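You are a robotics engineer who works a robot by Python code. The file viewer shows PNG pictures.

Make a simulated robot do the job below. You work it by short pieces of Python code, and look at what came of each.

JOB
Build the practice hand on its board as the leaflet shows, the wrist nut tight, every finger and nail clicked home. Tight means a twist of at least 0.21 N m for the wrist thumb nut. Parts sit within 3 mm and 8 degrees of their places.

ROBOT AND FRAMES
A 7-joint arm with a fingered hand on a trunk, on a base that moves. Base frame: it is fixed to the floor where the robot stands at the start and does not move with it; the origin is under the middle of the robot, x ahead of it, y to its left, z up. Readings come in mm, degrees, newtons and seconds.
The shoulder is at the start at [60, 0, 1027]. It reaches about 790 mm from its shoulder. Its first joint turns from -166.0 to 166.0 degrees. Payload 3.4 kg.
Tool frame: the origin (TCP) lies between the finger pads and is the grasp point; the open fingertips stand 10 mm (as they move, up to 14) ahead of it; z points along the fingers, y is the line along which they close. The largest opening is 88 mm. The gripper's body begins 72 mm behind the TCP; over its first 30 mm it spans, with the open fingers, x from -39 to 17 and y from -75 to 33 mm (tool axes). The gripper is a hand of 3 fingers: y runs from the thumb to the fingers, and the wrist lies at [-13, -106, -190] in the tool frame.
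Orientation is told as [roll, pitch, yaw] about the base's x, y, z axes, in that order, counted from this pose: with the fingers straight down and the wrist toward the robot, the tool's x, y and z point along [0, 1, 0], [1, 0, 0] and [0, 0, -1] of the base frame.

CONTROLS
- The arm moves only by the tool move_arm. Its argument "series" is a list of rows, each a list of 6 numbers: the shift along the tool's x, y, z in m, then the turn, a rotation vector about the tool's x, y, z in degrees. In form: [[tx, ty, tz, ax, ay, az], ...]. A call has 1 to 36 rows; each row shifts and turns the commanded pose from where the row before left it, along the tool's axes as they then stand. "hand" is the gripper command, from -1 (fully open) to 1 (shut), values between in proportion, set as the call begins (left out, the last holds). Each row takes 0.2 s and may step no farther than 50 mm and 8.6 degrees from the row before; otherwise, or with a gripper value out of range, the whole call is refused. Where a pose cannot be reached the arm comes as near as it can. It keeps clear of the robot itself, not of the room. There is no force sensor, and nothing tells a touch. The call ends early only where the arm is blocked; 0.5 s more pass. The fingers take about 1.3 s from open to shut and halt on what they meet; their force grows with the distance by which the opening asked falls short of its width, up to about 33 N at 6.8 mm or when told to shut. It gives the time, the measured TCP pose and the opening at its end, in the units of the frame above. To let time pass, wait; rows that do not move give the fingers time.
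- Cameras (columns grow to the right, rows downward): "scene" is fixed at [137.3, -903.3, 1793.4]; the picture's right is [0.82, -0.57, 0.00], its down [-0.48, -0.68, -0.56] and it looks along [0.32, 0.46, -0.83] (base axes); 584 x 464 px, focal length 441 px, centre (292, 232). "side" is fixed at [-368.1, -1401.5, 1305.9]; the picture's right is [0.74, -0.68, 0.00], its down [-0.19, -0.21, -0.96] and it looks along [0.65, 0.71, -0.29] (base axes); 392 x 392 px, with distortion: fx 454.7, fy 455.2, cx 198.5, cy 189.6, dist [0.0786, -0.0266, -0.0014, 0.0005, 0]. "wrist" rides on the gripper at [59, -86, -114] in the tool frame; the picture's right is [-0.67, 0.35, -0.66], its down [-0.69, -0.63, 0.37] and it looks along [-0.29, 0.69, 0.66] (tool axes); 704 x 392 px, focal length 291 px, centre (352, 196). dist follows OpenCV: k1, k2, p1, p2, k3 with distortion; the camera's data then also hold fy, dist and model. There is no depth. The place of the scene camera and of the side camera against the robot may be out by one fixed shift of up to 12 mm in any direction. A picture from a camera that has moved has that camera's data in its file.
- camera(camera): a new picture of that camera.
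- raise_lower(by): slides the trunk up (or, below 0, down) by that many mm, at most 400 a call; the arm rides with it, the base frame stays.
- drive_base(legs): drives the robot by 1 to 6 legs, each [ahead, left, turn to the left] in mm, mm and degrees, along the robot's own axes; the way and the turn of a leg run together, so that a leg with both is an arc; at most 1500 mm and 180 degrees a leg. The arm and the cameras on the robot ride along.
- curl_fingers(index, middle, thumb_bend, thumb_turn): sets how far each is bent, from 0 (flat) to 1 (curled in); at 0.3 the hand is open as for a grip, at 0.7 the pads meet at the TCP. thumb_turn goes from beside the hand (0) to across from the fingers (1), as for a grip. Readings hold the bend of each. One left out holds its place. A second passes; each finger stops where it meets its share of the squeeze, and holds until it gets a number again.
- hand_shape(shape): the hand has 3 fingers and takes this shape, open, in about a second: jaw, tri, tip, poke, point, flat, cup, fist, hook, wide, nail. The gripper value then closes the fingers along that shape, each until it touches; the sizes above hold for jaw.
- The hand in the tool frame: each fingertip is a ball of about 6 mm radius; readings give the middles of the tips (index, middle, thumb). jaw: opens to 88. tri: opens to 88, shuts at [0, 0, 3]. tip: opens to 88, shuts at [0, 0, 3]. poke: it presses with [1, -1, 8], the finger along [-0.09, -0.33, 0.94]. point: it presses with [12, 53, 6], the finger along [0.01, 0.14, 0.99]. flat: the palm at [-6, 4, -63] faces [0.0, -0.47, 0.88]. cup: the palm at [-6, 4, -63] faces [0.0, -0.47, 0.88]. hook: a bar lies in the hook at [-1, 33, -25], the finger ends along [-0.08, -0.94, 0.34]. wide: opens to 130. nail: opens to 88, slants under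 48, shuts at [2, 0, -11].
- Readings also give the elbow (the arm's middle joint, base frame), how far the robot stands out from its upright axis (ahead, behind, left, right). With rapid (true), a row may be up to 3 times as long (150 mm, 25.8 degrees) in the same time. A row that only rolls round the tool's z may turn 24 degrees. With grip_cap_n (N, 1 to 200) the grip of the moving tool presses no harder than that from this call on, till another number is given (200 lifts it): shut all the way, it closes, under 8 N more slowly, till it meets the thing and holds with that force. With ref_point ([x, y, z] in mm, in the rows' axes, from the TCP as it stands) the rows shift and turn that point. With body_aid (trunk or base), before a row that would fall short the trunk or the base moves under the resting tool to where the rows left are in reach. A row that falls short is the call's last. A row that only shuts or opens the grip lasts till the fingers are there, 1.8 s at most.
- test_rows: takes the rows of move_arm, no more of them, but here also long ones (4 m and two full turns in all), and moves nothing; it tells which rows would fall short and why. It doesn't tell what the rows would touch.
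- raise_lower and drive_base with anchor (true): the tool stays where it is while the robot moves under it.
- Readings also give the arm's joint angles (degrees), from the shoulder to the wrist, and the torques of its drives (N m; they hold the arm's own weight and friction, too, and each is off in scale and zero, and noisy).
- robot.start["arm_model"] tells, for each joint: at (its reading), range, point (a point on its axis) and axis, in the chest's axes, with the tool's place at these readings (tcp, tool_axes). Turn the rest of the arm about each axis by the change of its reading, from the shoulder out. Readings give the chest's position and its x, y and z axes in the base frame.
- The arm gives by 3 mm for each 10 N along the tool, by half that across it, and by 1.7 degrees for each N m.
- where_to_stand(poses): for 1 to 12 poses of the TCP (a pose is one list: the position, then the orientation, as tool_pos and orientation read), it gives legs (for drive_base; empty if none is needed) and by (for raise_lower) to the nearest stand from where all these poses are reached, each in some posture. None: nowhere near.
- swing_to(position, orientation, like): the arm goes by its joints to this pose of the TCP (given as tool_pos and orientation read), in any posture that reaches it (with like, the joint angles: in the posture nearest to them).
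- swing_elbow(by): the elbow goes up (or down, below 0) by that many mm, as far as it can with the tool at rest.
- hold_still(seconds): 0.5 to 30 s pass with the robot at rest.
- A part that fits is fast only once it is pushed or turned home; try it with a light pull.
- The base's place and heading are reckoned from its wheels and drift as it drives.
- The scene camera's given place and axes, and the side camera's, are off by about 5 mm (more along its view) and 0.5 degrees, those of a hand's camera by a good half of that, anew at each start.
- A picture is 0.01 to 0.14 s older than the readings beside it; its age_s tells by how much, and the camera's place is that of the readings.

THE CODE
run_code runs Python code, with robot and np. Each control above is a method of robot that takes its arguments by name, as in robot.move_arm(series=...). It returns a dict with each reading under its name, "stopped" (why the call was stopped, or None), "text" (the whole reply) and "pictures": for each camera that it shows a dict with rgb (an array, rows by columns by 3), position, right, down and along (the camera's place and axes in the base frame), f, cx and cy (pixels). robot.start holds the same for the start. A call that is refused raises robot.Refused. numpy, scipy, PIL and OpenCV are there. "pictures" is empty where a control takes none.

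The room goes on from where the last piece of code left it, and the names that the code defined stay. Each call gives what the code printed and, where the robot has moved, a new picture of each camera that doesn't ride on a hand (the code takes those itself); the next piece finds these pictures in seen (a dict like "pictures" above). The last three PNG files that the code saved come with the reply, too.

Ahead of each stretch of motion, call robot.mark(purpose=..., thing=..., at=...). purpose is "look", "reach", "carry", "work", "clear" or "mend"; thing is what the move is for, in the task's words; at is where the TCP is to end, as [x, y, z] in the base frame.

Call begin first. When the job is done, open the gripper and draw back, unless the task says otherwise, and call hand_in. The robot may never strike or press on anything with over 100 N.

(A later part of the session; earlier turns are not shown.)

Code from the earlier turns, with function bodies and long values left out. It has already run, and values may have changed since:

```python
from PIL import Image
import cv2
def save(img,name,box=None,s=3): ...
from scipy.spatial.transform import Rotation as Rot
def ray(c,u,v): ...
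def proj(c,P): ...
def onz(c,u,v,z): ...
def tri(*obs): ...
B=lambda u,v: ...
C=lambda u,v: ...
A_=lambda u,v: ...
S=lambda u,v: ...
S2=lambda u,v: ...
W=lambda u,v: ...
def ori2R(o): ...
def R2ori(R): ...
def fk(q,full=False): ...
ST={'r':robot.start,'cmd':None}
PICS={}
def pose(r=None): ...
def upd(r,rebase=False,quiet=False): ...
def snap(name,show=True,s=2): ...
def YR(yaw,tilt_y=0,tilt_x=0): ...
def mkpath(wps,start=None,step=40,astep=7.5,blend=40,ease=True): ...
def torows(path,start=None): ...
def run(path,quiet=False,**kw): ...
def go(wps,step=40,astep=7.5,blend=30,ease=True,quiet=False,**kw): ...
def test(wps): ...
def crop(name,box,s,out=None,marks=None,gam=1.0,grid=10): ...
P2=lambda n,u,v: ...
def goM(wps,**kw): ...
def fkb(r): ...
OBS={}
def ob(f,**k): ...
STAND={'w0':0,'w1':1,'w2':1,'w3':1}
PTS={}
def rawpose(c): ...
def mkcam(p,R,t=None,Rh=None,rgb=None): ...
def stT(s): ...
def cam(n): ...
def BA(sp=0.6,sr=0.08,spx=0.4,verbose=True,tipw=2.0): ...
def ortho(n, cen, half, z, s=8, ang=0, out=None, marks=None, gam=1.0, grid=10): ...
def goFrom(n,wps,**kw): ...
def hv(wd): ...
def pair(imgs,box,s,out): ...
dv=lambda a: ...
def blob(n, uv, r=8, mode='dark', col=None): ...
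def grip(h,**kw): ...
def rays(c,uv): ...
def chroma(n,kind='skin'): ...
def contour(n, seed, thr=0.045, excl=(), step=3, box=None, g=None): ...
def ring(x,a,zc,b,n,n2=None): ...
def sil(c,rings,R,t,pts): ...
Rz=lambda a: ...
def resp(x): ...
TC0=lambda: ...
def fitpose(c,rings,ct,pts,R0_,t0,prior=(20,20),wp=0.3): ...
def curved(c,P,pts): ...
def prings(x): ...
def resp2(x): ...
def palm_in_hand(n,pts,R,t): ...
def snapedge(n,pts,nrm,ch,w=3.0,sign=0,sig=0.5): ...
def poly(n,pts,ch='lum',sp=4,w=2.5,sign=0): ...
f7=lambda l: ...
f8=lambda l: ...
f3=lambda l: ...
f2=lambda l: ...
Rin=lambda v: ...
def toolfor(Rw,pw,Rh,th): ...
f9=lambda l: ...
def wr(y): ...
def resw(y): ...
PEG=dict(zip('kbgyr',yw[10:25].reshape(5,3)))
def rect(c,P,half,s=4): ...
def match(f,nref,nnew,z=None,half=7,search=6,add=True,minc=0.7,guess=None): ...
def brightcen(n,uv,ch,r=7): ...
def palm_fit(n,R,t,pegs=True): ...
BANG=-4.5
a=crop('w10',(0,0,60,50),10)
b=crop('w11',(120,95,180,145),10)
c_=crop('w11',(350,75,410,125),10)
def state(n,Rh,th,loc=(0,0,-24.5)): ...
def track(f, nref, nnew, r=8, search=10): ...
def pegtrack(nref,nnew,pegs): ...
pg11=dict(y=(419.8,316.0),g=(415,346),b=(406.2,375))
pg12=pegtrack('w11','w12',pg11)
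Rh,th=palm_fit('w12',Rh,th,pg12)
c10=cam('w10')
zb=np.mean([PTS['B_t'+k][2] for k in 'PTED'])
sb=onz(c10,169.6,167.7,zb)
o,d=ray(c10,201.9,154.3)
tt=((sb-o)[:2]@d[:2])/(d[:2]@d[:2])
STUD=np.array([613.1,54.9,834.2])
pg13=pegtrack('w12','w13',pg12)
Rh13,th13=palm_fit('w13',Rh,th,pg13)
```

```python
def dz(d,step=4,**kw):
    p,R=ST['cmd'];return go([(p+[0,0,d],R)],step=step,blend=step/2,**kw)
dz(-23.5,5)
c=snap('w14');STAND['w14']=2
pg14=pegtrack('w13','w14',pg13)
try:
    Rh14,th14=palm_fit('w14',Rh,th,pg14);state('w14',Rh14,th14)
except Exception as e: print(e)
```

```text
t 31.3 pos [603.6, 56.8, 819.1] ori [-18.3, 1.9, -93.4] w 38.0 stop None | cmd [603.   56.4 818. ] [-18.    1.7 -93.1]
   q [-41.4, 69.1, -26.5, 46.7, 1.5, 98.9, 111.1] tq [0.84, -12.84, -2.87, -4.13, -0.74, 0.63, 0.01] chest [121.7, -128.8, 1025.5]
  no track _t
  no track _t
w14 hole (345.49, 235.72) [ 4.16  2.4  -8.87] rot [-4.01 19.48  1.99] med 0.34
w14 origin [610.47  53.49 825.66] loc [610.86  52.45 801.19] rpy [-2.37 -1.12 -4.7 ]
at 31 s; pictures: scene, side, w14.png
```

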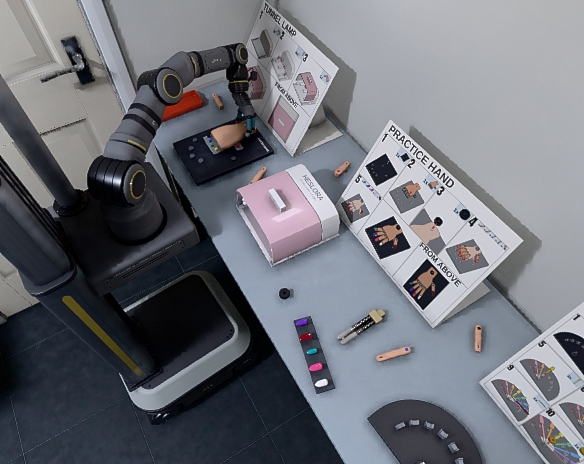

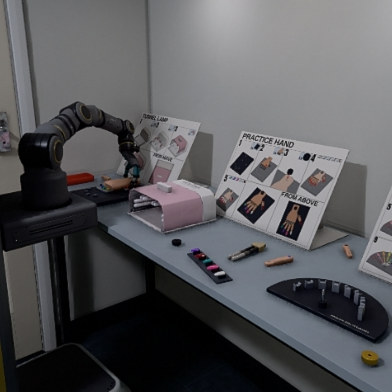

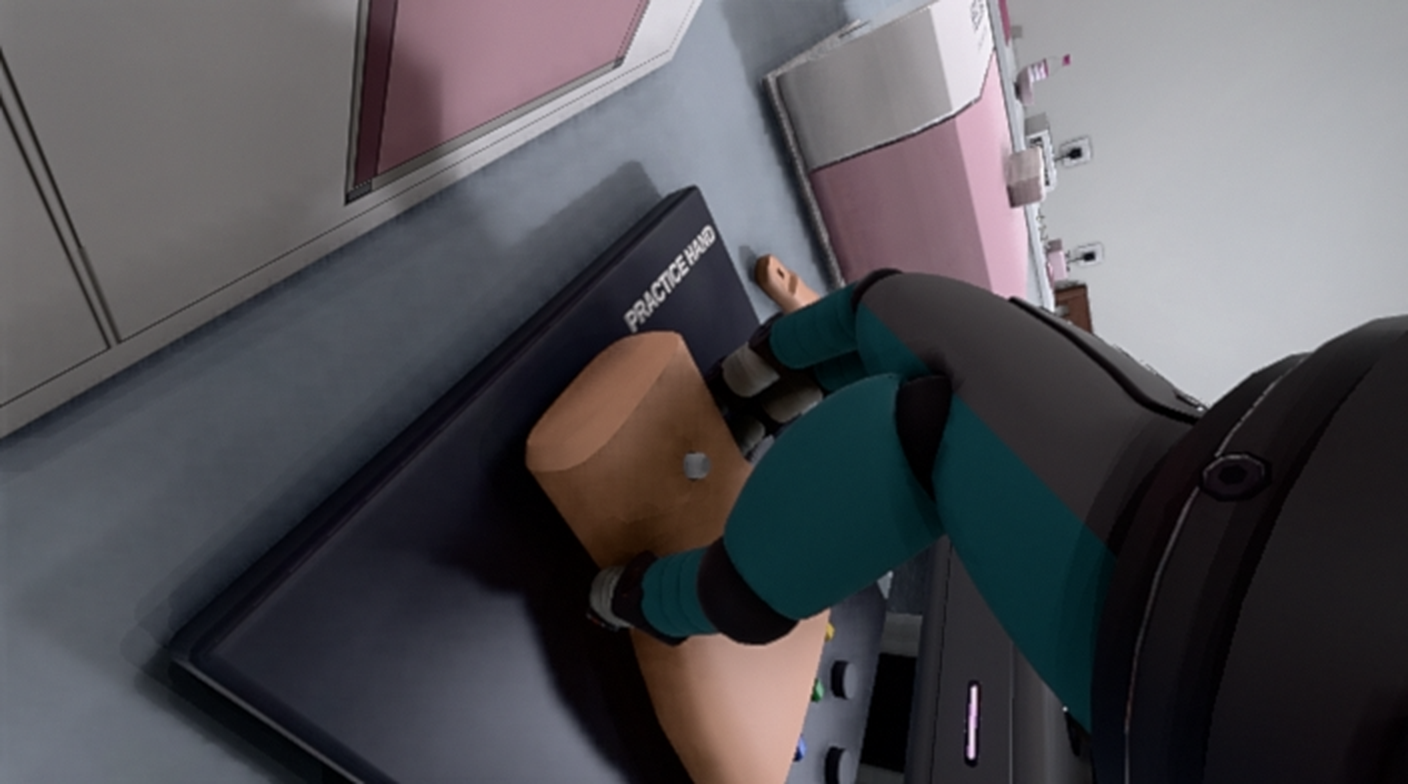

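```python
dz(-7.0,3)
c=snap('w15');STAND['w15']=2
pair([PICS['w14']['rgb'],PICS['w15']['rgb']],(250,150,440,392),4,'a.png')
a=crop(seen['side'],(75,165,155,215),10,gam=0.7);b=crop(seen['scene'],(190,105,270,170),10,gam=0.8)
o=Image.new('RGB',(a.width+b.width,b.height));o.paste(a,(0,0));o.paste(b,(a.width,0));o.save('b.png')
```

```text
t 32.3 pos [603.4, 55.4, 811.9] ori [-18.3, 1.8, -93.5] w 38.0 stop None | cmd [603.   56.4 811. ] [-18.    1.7 -93.1]
   q [-41.3, 69.9, -26.3, 46.3, 1.7, 98.5, 111.4] tq [-0.08, -12.17, -1.97, -4.0, -0.22, 0.76, -0.06] chest [121.7, -129.1, 1025.5]
at 32 s; pictures: scene, side, w15.png, a.png, b.png
```

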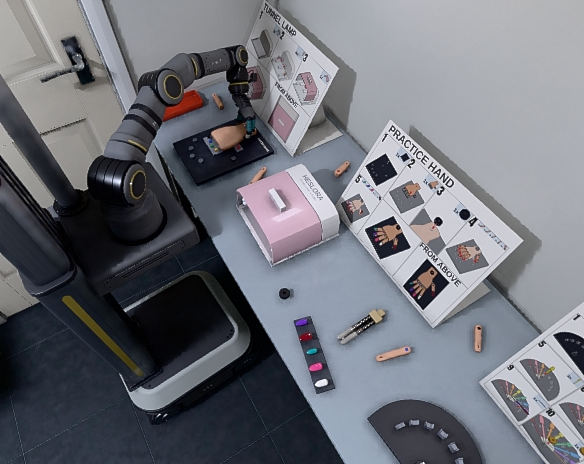

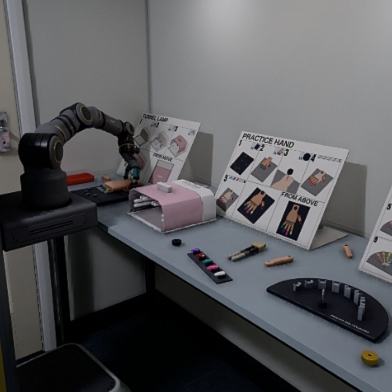

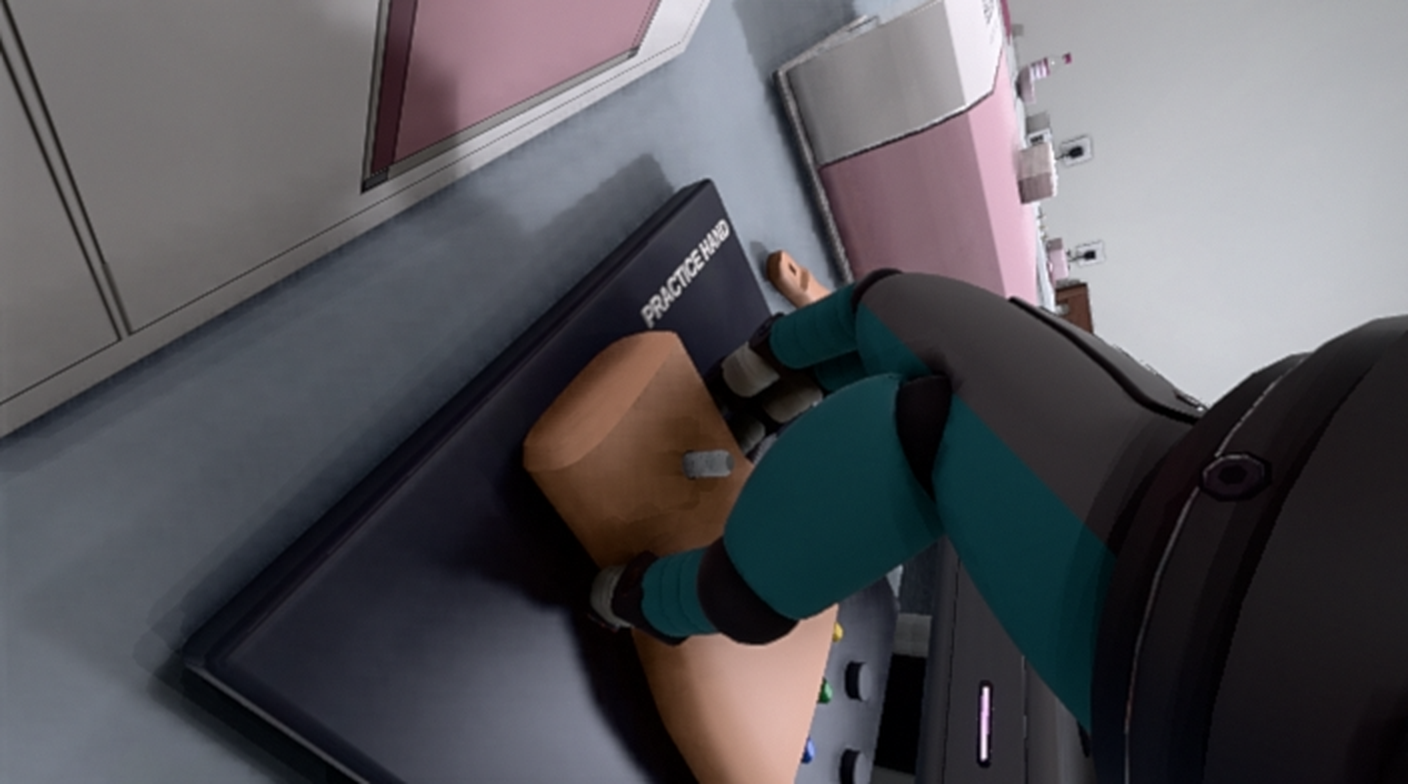

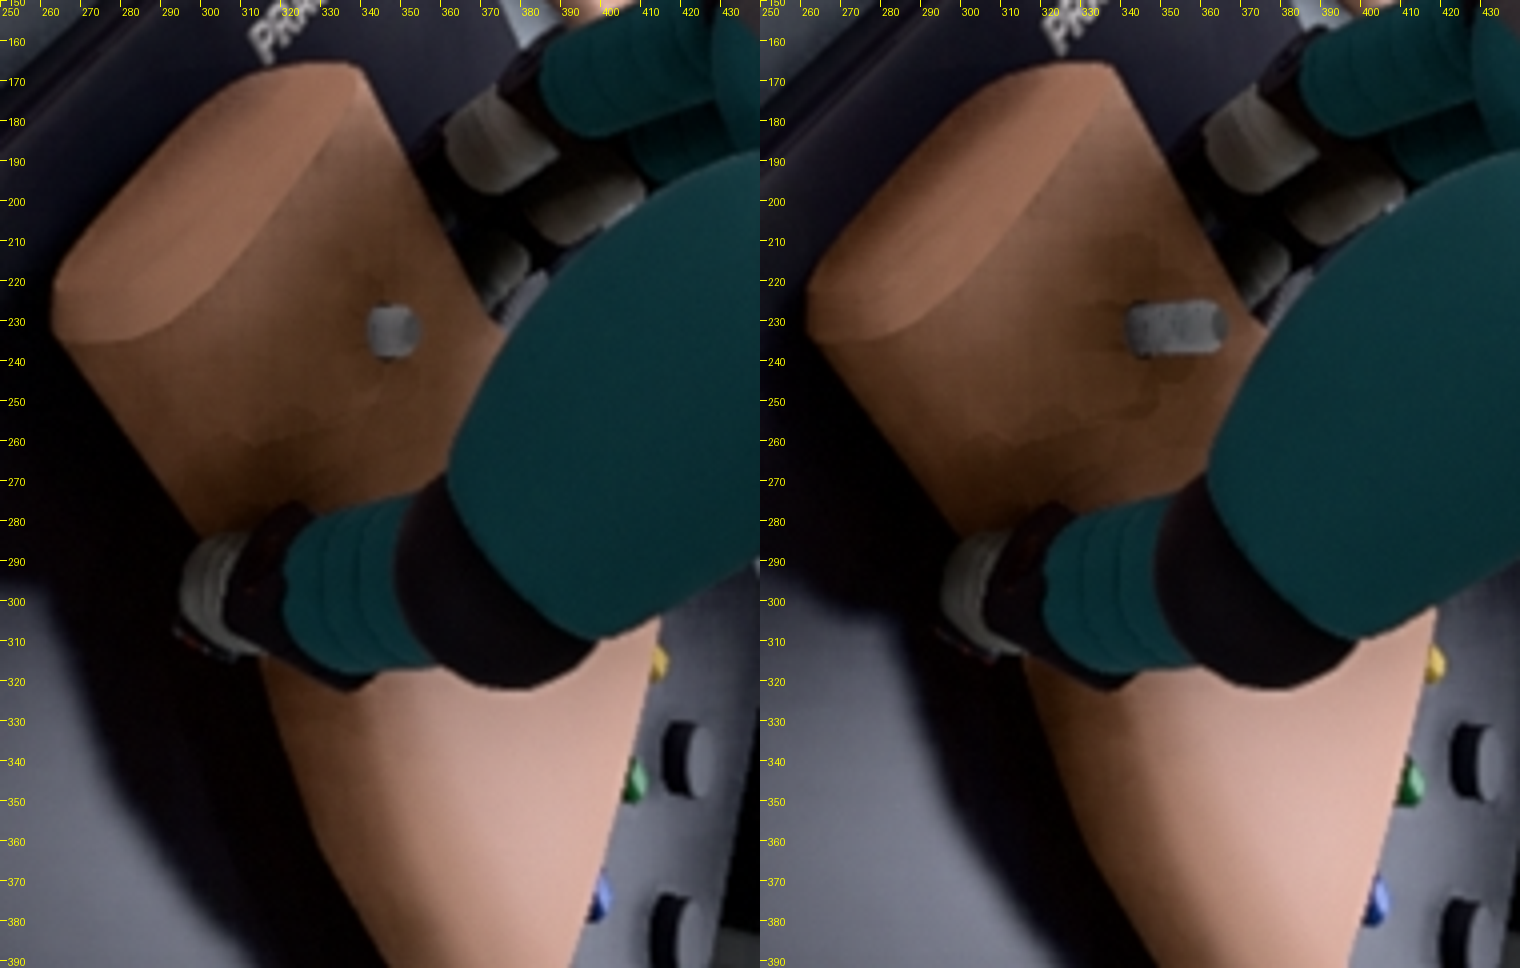

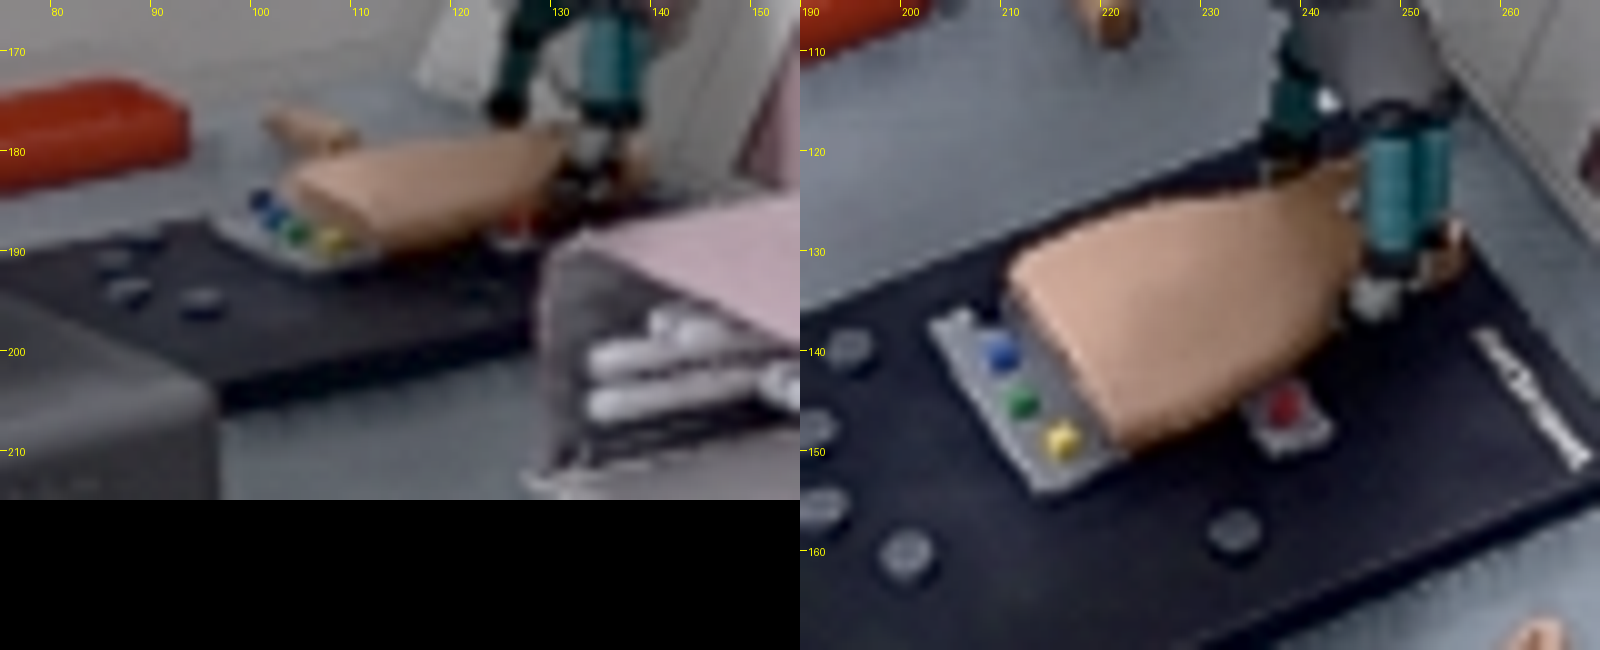

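```python
dz(-2.5,2)
robot.mark(purpose='clear',thing='palm of the practice hand',at=[560,30,900])
grip(hv(70))
p,R=ST['cmd']
go([(p+[0,0,40],R),([545,20,905],YR(-65))],step=30,blend=20)
c=snap('w16');STAND['w16']=2
```

```text
t 33.0 pos [603.3, 55.4, 811.5] ori [-18.4, 1.6, -93.5] w 38.2 stop None | cmd [603.   56.4 808.5] [-18.    1.7 -93.1]
   q [-41.3, 70.1, -26.3, 46.1, 1.6, 98.6, 111.5] tq [-0.23, -10.48, -1.12, -3.24, 0.2, 0.37, -0.06] chest [121.6, -129.2, 1025.6]
t 34.6 pos [602.5, 55.4, 808.0] ori [-18.2, 2.0, -93.5] w 75.3 stop None | cmd [603.   56.4 808.5] [-18.    1.7 -93.1]
   q [-41.5, 69.8, -26.3, 46.9, 1.7, 97.7, 111.7] tq [-0.65, -12.91, -1.86, -4.58, -0.08, 0.23, -0.04] chest [121.5, -129.3, 1025.5]
   tips [[5.6, 46.0, 4.0], [-9.1, 40.8, 3.1], [0.0, -41.8, 2.7]] bend [0.33, 0.38, 0.37, 0.98]
t 36.7 pos [545.1, 19.6, 903.9] ori [-0.2, 0.1, -65.2] w 71.3 stop None | cmd [545.  20. 905.] [  0.   0. -65.]
   q [-69.2, 24.4, -36.7, 107.5, -25.1, 61.7, 113.3] tq [-0.28, -7.33, -1.91, -4.55, -0.41, 0.25, 0.01] chest [121.2, -129.3, 1025.5]
at 37 s; pictures: scene, side, w16.png
```

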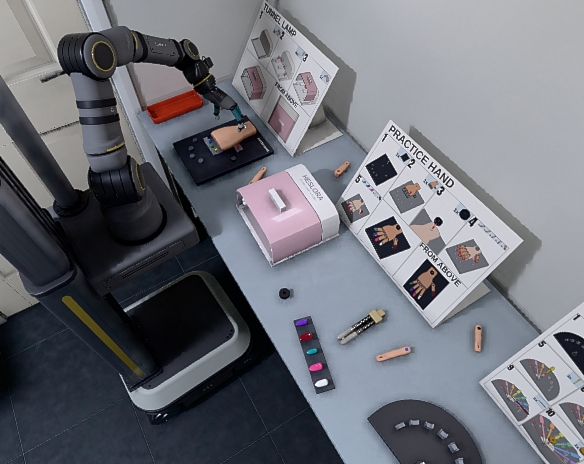

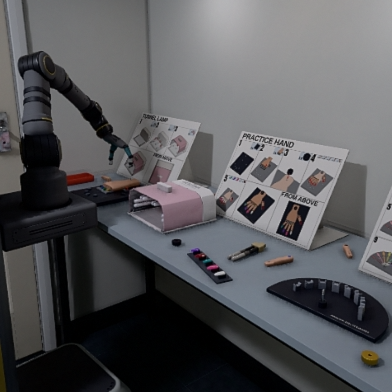

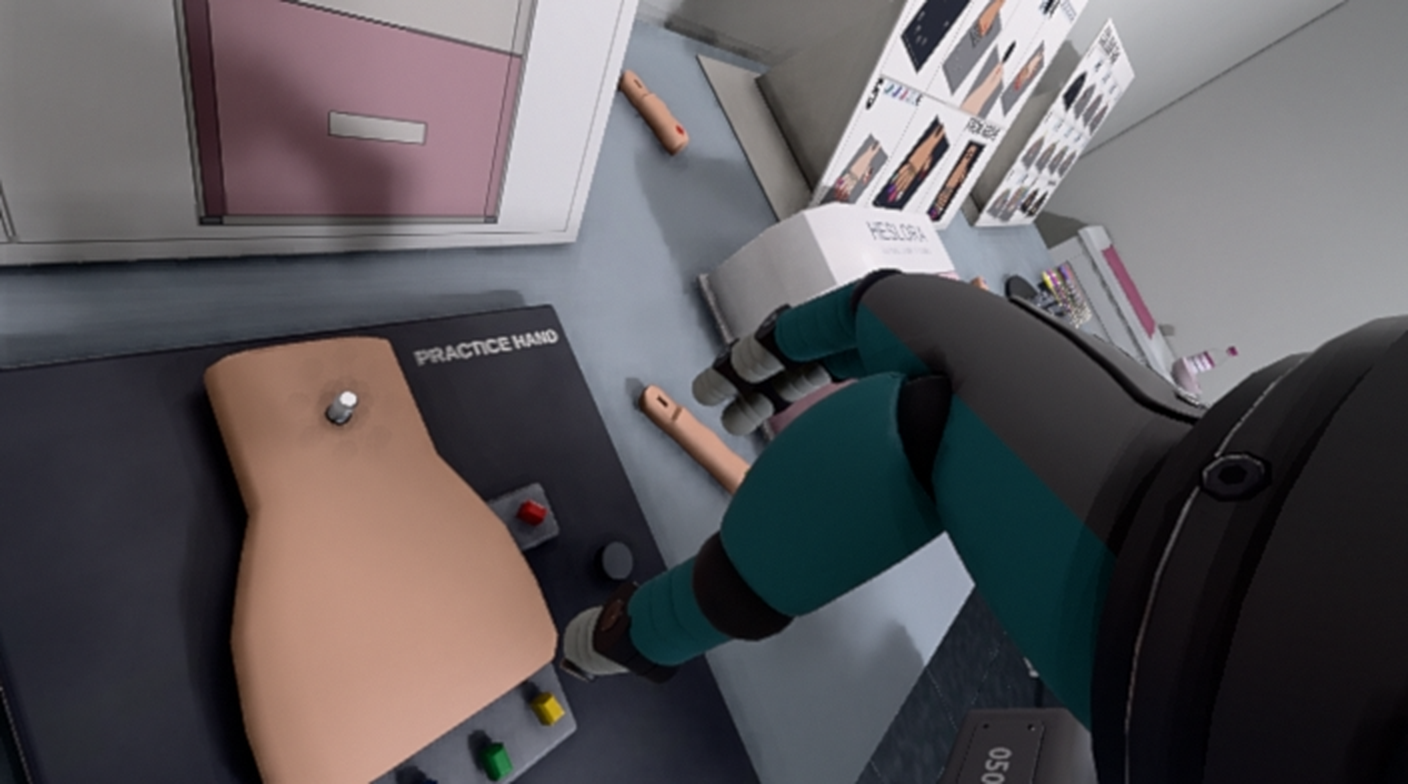

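```python
for n in ['w14','w15','w16']:
    for k in 'PTED': match('B_t'+k,'w10',n)
match('green_slot0','w9','w16',half=5)
crop('w16',(150,180,310,392),6,'a.png',gam=0.8)
crop('w16',(80,20,360,130),5,'b.png',gam=0.8)
```

```text
B_tP w14 c 0.8 d [0.8 0.1]
   B_tT w14 c 0.98 d [0.7 0.4]
   B_tE w14 c 0.99 d [0.7 0.4]
   B_tD w14 c 0.98 d [0.8 0.3]
   B_tP w15 c 0.79 d [-0.1 -0.8]
   B_tT w15 c 0.98 d [-0.2 -0.6]
   B_tE w15 c 0.98 d [-0.2 -0.6]
   B_tD w15 c 0.98 d [-0.1 -0.7]
   B_tP w16 c 0.99 d [ 0.8 -0.1]
   B_tT w16 c 0.98 d [ 0.9 -0.2]
   B_tE w16 c 0.98 d [ 0.9 -0.3]
   B_tD w16 c 0.99 d [ 0.9 -0.5]
   green_slot0 w16 c 0.98 d [ 1.  -0.1]
at 37 s; pictures: a.png, b.png
```

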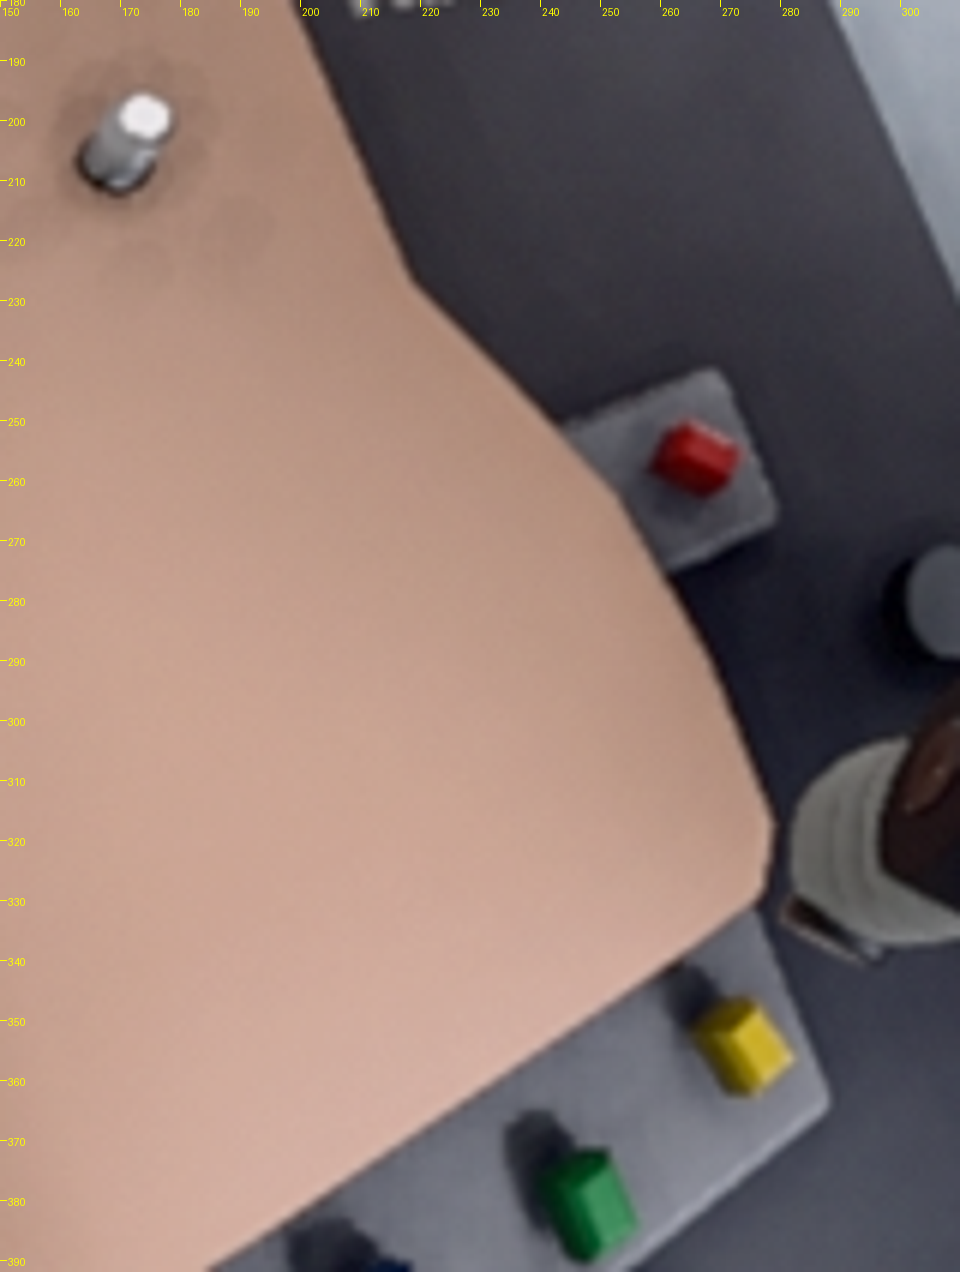

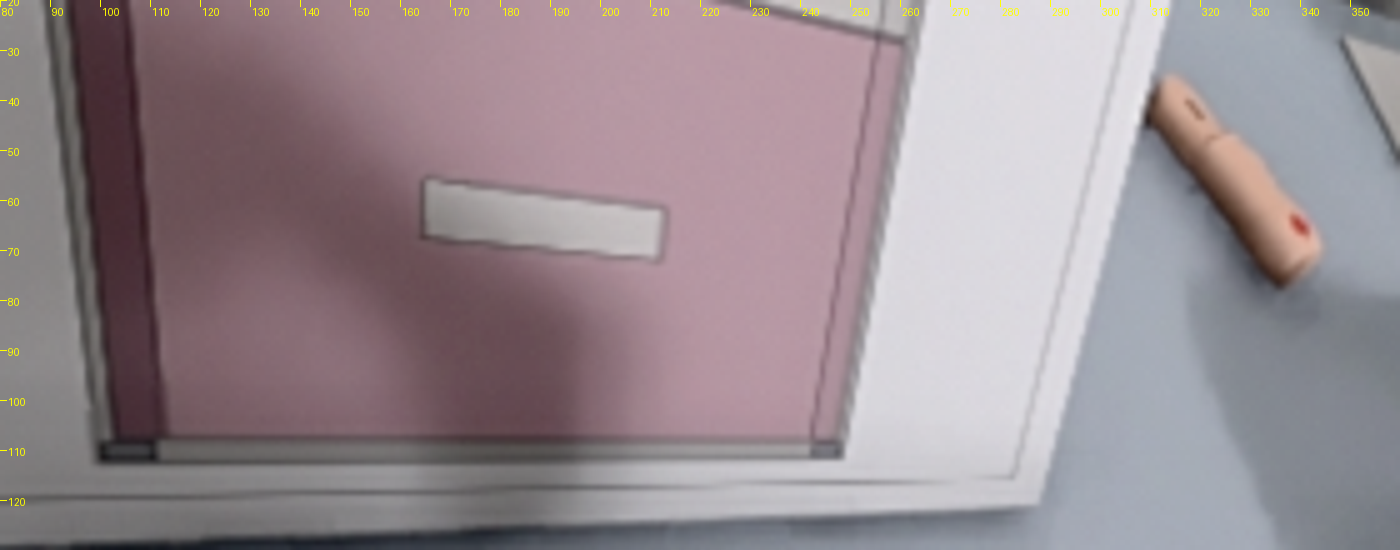

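```python
for n in('w14','w15'): OBS['B_tP'].pop(n)
ob('lfL1',w16=(99.2,112.8),w14=(172.2,102.6),w15=(180.4,97));ob('B_stud',w10=(201.9,154.3),w16=(174,199.3),w15=(364.5,231.3));ob('B_cBR',w16=(276.7,151.8))
ob('B_pad5',w9=(201,228.5),w16=(308.3,280.2))
BA(verbose=['B_','lfL'])
c=cam('w16');zb=np.mean([PTS['B_t'+k][2] for k in 'PTED'])
for k,uv in dict(h=(169.2,206.3),r=(267.5,254.8),y=(276.7,353.5),g=(251,381.5)).items():
    P=np.r_[PTS['B_stud'][:2],zb+24.3]+Rz(BANG)@PEG[k];print(k,'expected',P,'seen',onz(c,*uv,P[2]))
print('red dot',onz(c,340,64.6,797),'slot',onz(c,319,41.6,791))
c=cam('w2');ct=poly('w2',f2([(165,1395),(200,1300),(270,1255),(350,1243),(440,1270),(470,1340),(440,1420),(370,1480),(280,1497),(200,1465)]),sp=3)
Q=np.array([onz(c,*p,PTS['nut0'][2]) for p in ct]);print(np.round(np.linalg.norm(Q-PTS['nut0'],axis=1),1),PTS['nut0'])
```

```text
HE dt [-2.19 -1.07 -1.52] +- [0.76 0.77 1.05] dr [ 0.13  0.05 -0.01] +- [0.14 0.11 0.14] cost 45.3 stands {2: array([-0., -0., -0.])}
  w1 [ 0.41  0.26  0.27  0.02 -0.03  0.02]
  w10 [ 0.43 -0.46 -0.25  0.01 -0.02 -0.02]
  w11 [ 0.38 -0.05  0.72 -0.04 -0.01 -0.02]
  w12 [-0.06  0.21 -0.47 -0.01  0.    0.01]
  w14 [-0.45 -0.17  0.25 -0.01  0.01  0.01]
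  w15 [ 0.13  0.05 -0.15  0.02  0.02  0.03]
  w16 [-0.33  0.02 -0.02  0.01  0.01 -0.  ]
  w2 [-0.33 -0.13  0.01 -0.01  0.02  0.04]
  w3 [-0.71  0.04  0.62 -0.08  0.02  0.07]
  w4 [-0.21  0.32  0.06  0.02 -0.03 -0.01]
  w5 [ 0.51 -0.12 -0.44  0.    0.03 -0.01]
  w6 [ 0.41 -0.28 -0.24  0.03  0.02 -0.1 ]
  w7 [ 0.11 -0.33 -0.16  0.02 -0.05 -0.06]
  w8 [-0.23  0.24 -0.08  0.01 -0.02  0.03]
  w9 [-0.11  0.4   0.    0.03  0.    0.  ]
  B_pin [553.14  59.46 807.99] {'w9': 0.2, 'w10': 0.2}
  B_cBR [643.12 -62.36 796.32] {'w9': 0.3, 'w10': 0.2, 'w16': 0.5}
  B_tP [631.88  10.5  797.95] {'w9': 0.1, 'w10': 0.1, 'w11': 0.0, 'w12': 0.1, 'w16': 0.0}
  B_tT [629.43  -9.35 798.03] {'w9': 0.0, 'w10': 0.2, 'w11': 0.1, 'w12': 0.1, 'w14': 0.1, 'w15': 0.1, 'w16': 0.1}
  B_tE [628.11 -26.91 798.04] {'w9': 0.1, 'w10': 0.2, 'w11': 0.1, 'w12': 0.1, 'w14': 0.1, 'w15': 0.0, 'w16': 0.1}
  B_tD [626.87 -49.7  798.09] {'w9': 0.0, 'w10': 0.3, 'w11': 0.1, 'w12': 0.2, 'w14': 0.0, 'w15': 0.0, 'w16': 0.1}
  lfL1 [697.89  59.32 795.04] {'w10': 0.0, 'w11': 0.3, 'w12': 0.1, 'w16': 0.3, 'w14': 0.1, 'w15': 0.2}
  B_stud [613.55  55.05 834.01] {'w10': 0.4, 'w16': 0.1, 'w15': 0.3}
  B_pad5 [521.43 -22.98 804.31] {'w9': 0.1, 'w16': 0.1}
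h expected [613.6  55.  822.3] seen [613.4  55.2 822.3]
r expected [556.7   5.7 814.6] seen [557.4   6.1 814.6]
y expected [494.   33.6 814.1] seen [494.3  32.9 814.1]
g expected [491.7  55.2 814. ] seen [491.5  55.  814. ]
red dot [ 753.9 -243.3  797. ] slot [ 796.1 -231.4  791. ]
[13.3 13.  12.9 13.  13.4 13.4 13.2 13.4 13.6 13.9 13.8 13.8 13.9 14.2 14.4 14.  14.1 14.5 14.6 14.4 14.3 14.7 14.4 14.2 14.3 14.1 13.9 13.9 14.1
 13.8 13.6 13.6 13.8 13.6 13.4 13.4 13.5 13.7 13.7 13.5 13.5 13.6 13.5 13.4] [ 394.1 -481.4  794.5]
at 37 s; pictures: none, as the robot has not moved
```

```python
NUT=PTS['nut0'].copy()
robot.mark(purpose='reach',thing='wrist thumb nut',at=[394,-481,792])
wp=[([440,-130,955],YR(-35)),([390,-400,945],YR(5)),([392,-481,845],YR(20))]
test(wp)
goFrom('w16',wp,step=42,blend=45,hand=hv(50))
c=snap('w17');STAND['w17']=2
```

```text
would fall short: row 1, 2, 3 (row 1: joint 4 at its end (1 is at the shoulder); short by 35.0 mm and 6.0 degrees; another posture of the arm reaches the last pose; with body_aid the robot looks for a place from which the rows are in reach)
fingertips at the last pose, as now bent (base frame): [[425.0, -462.0, 839.0], [430.0, -475.0, 839.0], [349.0, -494.0, 839.0]]
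t 39.0 pos [462.0, -105.4, 943.7] ori [0.0, 0.4, -40.4] w 49.3 stop None | cmd [ 392. -481.  845.] [ 0.  0. 20.]
   q [-67.1, -29.4, -38.4, 146.6, -62.9, 62.4, 105.6] tq [-0.52, 0.08, 1.65, -5.1, -0.33, 0.13, 0.03] chest [121.1, -129.8, 1026.3]
at 39 s; pictures: scene, side, w17.png
```

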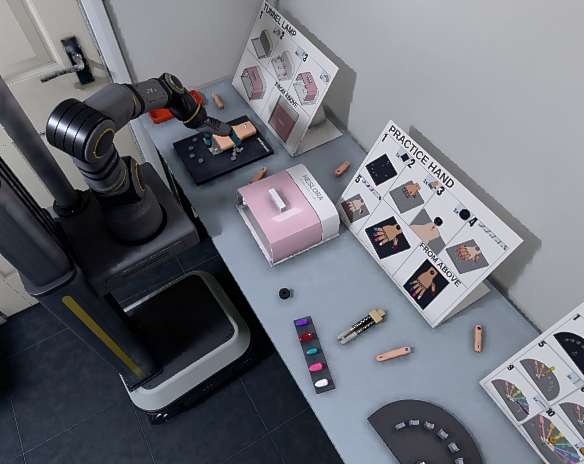

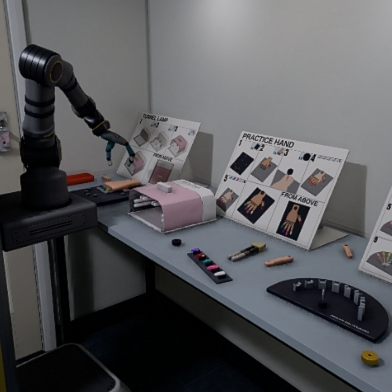

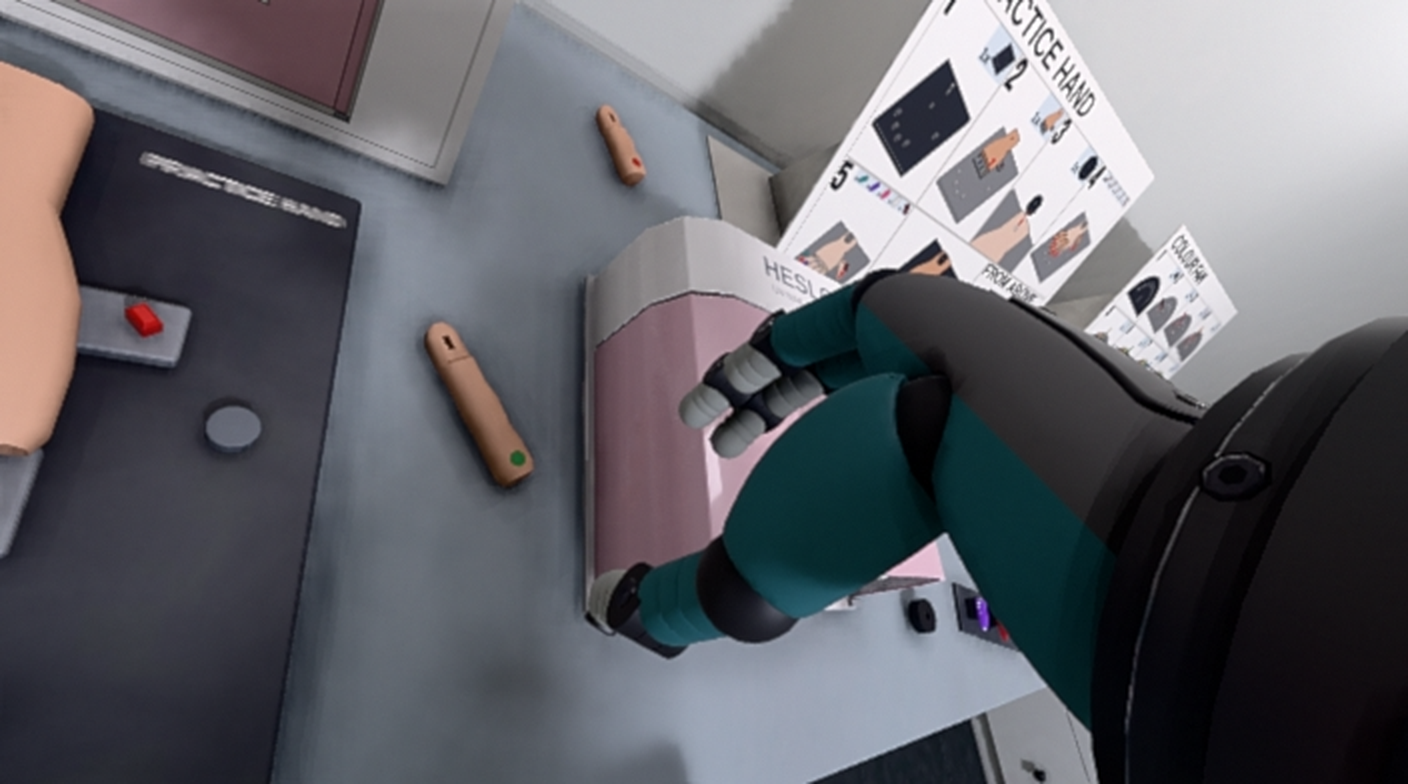

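```python
def check(path):
    rows=torows(path)
    if len(rows)>36:
        k=int(np.ceil(len(path)/36));rows=torows(path[k-1::k][:35]+[path[-1]])
    t=robot.test_rows(series=rows)['text'];return t.startswith('every row'),t
def run(path,quiet=False,force=False,**kw):
    if not force:
        ok,t=check(path)
        if not ok: raise RuntimeError('not moved: '+t)
    rows=torows(path)
    for i in range(0,len(rows),36):
        r=robot.move_arm(series=rows[i:i+36],**kw)
        ST['cmd']=path[min(i+36,len(rows))-1]
        if r['stopped'] or np.linalg.norm(np.array(r['tool_pos'])-ST['cmd'][0])>25:
            upd(r,True); raise RuntimeError('STOPPED '+r['text'])
    return upd(r,quiet=quiet)
print(ST['r']['text'])
for k in 'PTED': match('B_t'+k,'w10','w17')
match('green_slot0','w9','w17',half=5);match('green_dot0','w9','w17',half=5);match('B_pad5','w9','w17',half=9)
RD=(1,-1,0)
ob('red_dot0',w16=blob('w16',(340,64.6),4,'col',RD),w17=blob('w17',(318.5,80.5),4,'col',RD));ob('nut0',w17=(463.2,308))
OBS['nut0'].pop('w17')
c=cam('w17');ST['cmd']=(c['tp'],c['tR'])
wp=[([520,-240,950],YR(-28)),([460,-420,945],YR(0)),([392,-481,900],YR(15)),([392,-481,840],YR(20))]
print(check(mkpath(wp,step=42,blend=45)))
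```

```text
time_s: 39.0
tool_pos: [462.0, -105.4, 943.7]
orientation: [0.0, 0.4, -40.4]
width: 49.3
shape: jaw
bend: [0.47, 0.47, 0.48, 1.0]
fingertips: [[5.2, 31.2, 3.0], [-9.5, 30.6, 3.1], [-0.1, -32.5, 2.6]]
joint angles: [-67.1, -29.4, -38.4, 146.6, -62.9, 62.4, 105.6]
joint torques: [-0.52, 0.08, 1.65, -5.1, -0.33, 0.13, 0.03]
elbow: [158.9, -234.2, 1265.2]
out of reach, approached as far as the arm can: row 6 (row 6: joint 4 at its end (1 is at the shoulder); short by 41.0 mm and 6.0 degrees)
joints allow a turn about the tool's z of: [170.0, 0.0]
trunk travel left (down, up): [-500.0, 90.0]
robot x, y, heading: [122.9, -129.7, 0.1]
stands out: [384.0, 279.0, 274.0, 275.0]
chest position: [121.1, -129.8, 1026.3]
chest axes: [[1.0, 0.0035, 0.0007], [-0.0035, 1.0, -0.0005], [-0.0007, 0.0005, 1.0]]
   B_tP w17 c 0.96 d [0.3 1. ]
   B_tT w17 c 0.93 d [0.4 0.5]
   B_tE w17 c 0.92 d [0.4 0.6]
   B_tD w17 c 0.96 d [0.5 0.6]
   green_slot0 w17 c 0.98 d [0.3 0.7]
   green_dot0 w17 c 0.97 d [-0.   0.3]
   B_pad5 w17 c 0.99 d [0.5 1. ]
(True, 'every row is in reach\nfingertips at the last pose, as now bent (base frame): [[420.0, -464.0, 838.0], [425.0, -477.0, 838.0], [363.0, -490.0, 838.0]]')
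at 39 s; pictures: scene, side
```

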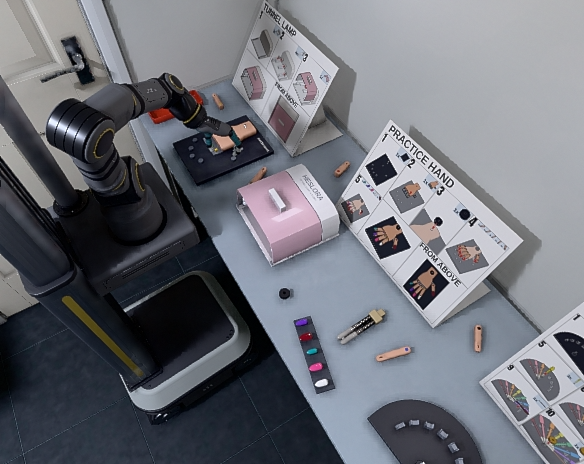

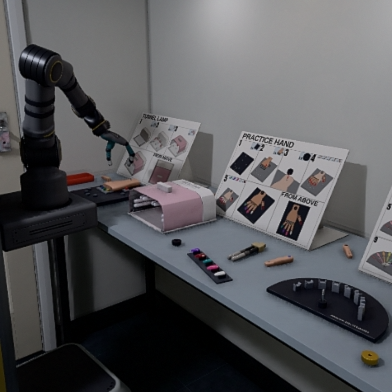

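```python
robot.mark(purpose='reach',thing='wrist thumb nut',at=[394,-481,792])
goFrom('w17',wp,step=42,blend=45)
c=snap('w18');STAND['w18']=2
```

```text
t 42.5 pos [392.3, -479.4, 840.6] ori [0.2, -0.3, 20.1] w 49.4 stop None | cmd [ 392. -481.  840.] [ 0.  0. 20.]
   q [-51.7, -71.2, -102.8, 102.1, -38.4, 54.2, -66.5] tq [-0.63, 7.84, 5.74, -2.1, 0.35, -0.04, -0.05] chest [121.6, -129.5, 1027.4]
at 42 s; pictures: scene, side, w18.png
```

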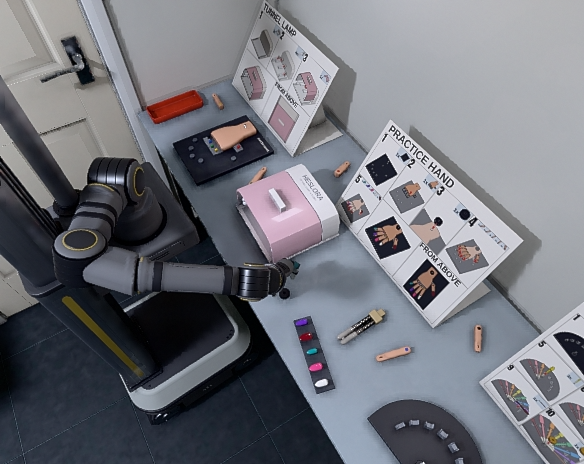

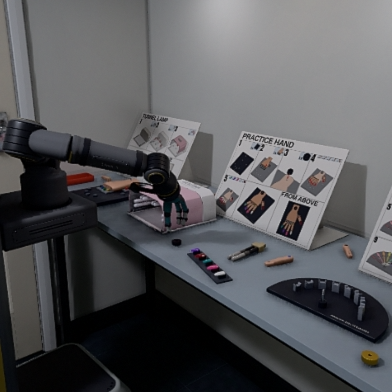

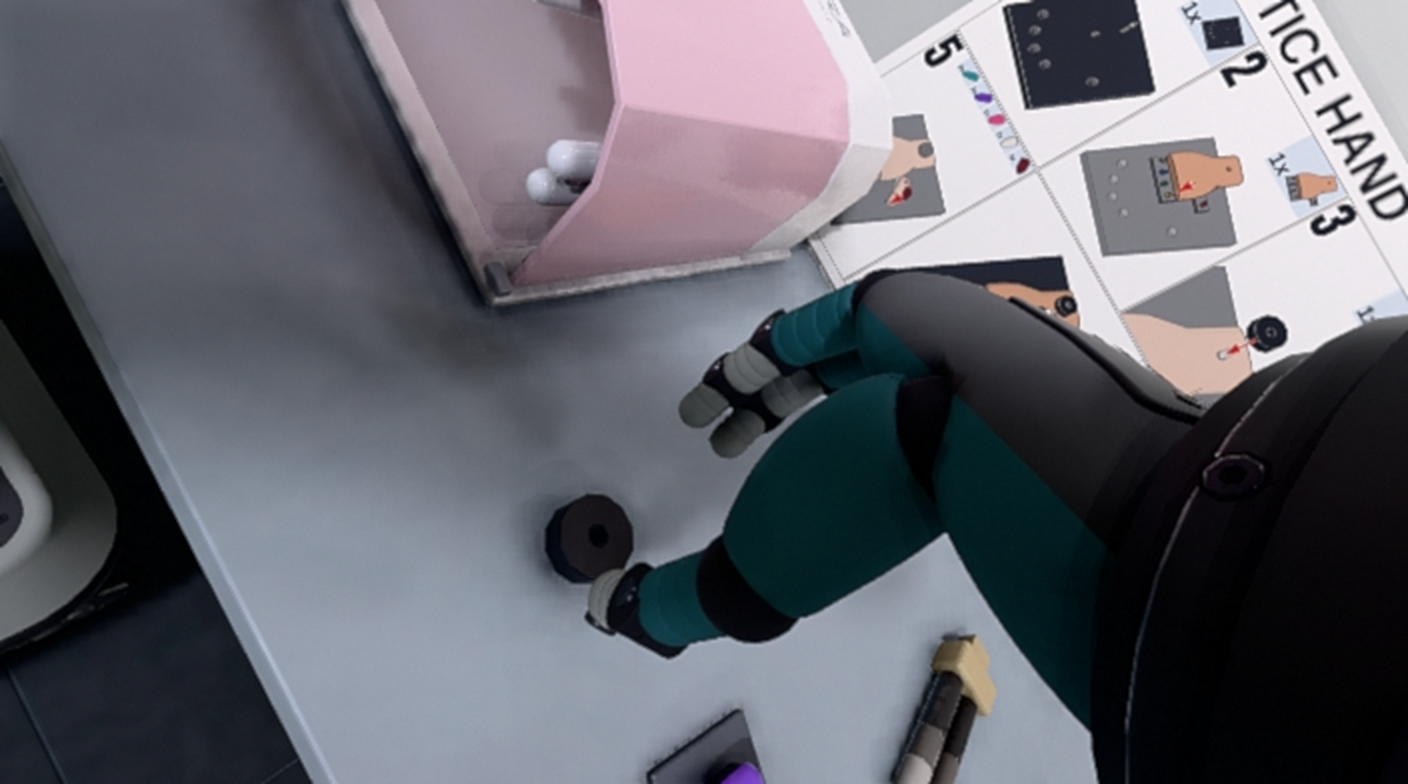

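```python
crop('w18',(490,0,704,200),6,'a.png')
a=crop('w18',(260,235,340,305),10,gam=0.55);b=crop('w18',(310,345,400,392),8,gam=0.8)
o=Image.new('RGB',(a.width+b.width,a.height));o.paste(a,(0,0));o.paste(b,(a.width,0));o.save('b.png')
crop('w17',(425,10,545,150),8,'c.png')
print(ST['r']['text'])
```

```text
time_s: 42.5
tool_pos: [392.3, -479.4, 840.6]
orientation: [0.2, -0.3, 20.1]
width: 49.4
shape: jaw
bend: [0.47, 0.47, 0.48, 1.0]
fingertips: [[5.2, 31.2, 3.0], [-9.5, 30.6, 3.1], [-0.1, -32.5, 2.6]]
joint angles: [-51.7, -71.2, -102.8, 102.1, -38.4, 54.2, -66.5]
joint torques: [-0.63, 7.84, 5.74, -2.1, 0.35, -0.04, -0.05]
elbow: [54.2, -346.4, 1104.2]
joints allow a turn about the tool's z of: [70.0, -130.0]
trunk travel left (down, up): [-500.0, 90.0]
robot x, y, heading: [122.9, -129.7, 0.1]
stands out: [329.0, 279.0, 274.0, 454.0]
chest position: [121.6, -129.5, 1027.4]
chest axes: [[1.0, 0.0035, 0.0009], [-0.0035, 1.0, 0.0004], [-0.0009, -0.0004, 1.0]]
at 42 s; pictures: a.png, b.png, c.png
```

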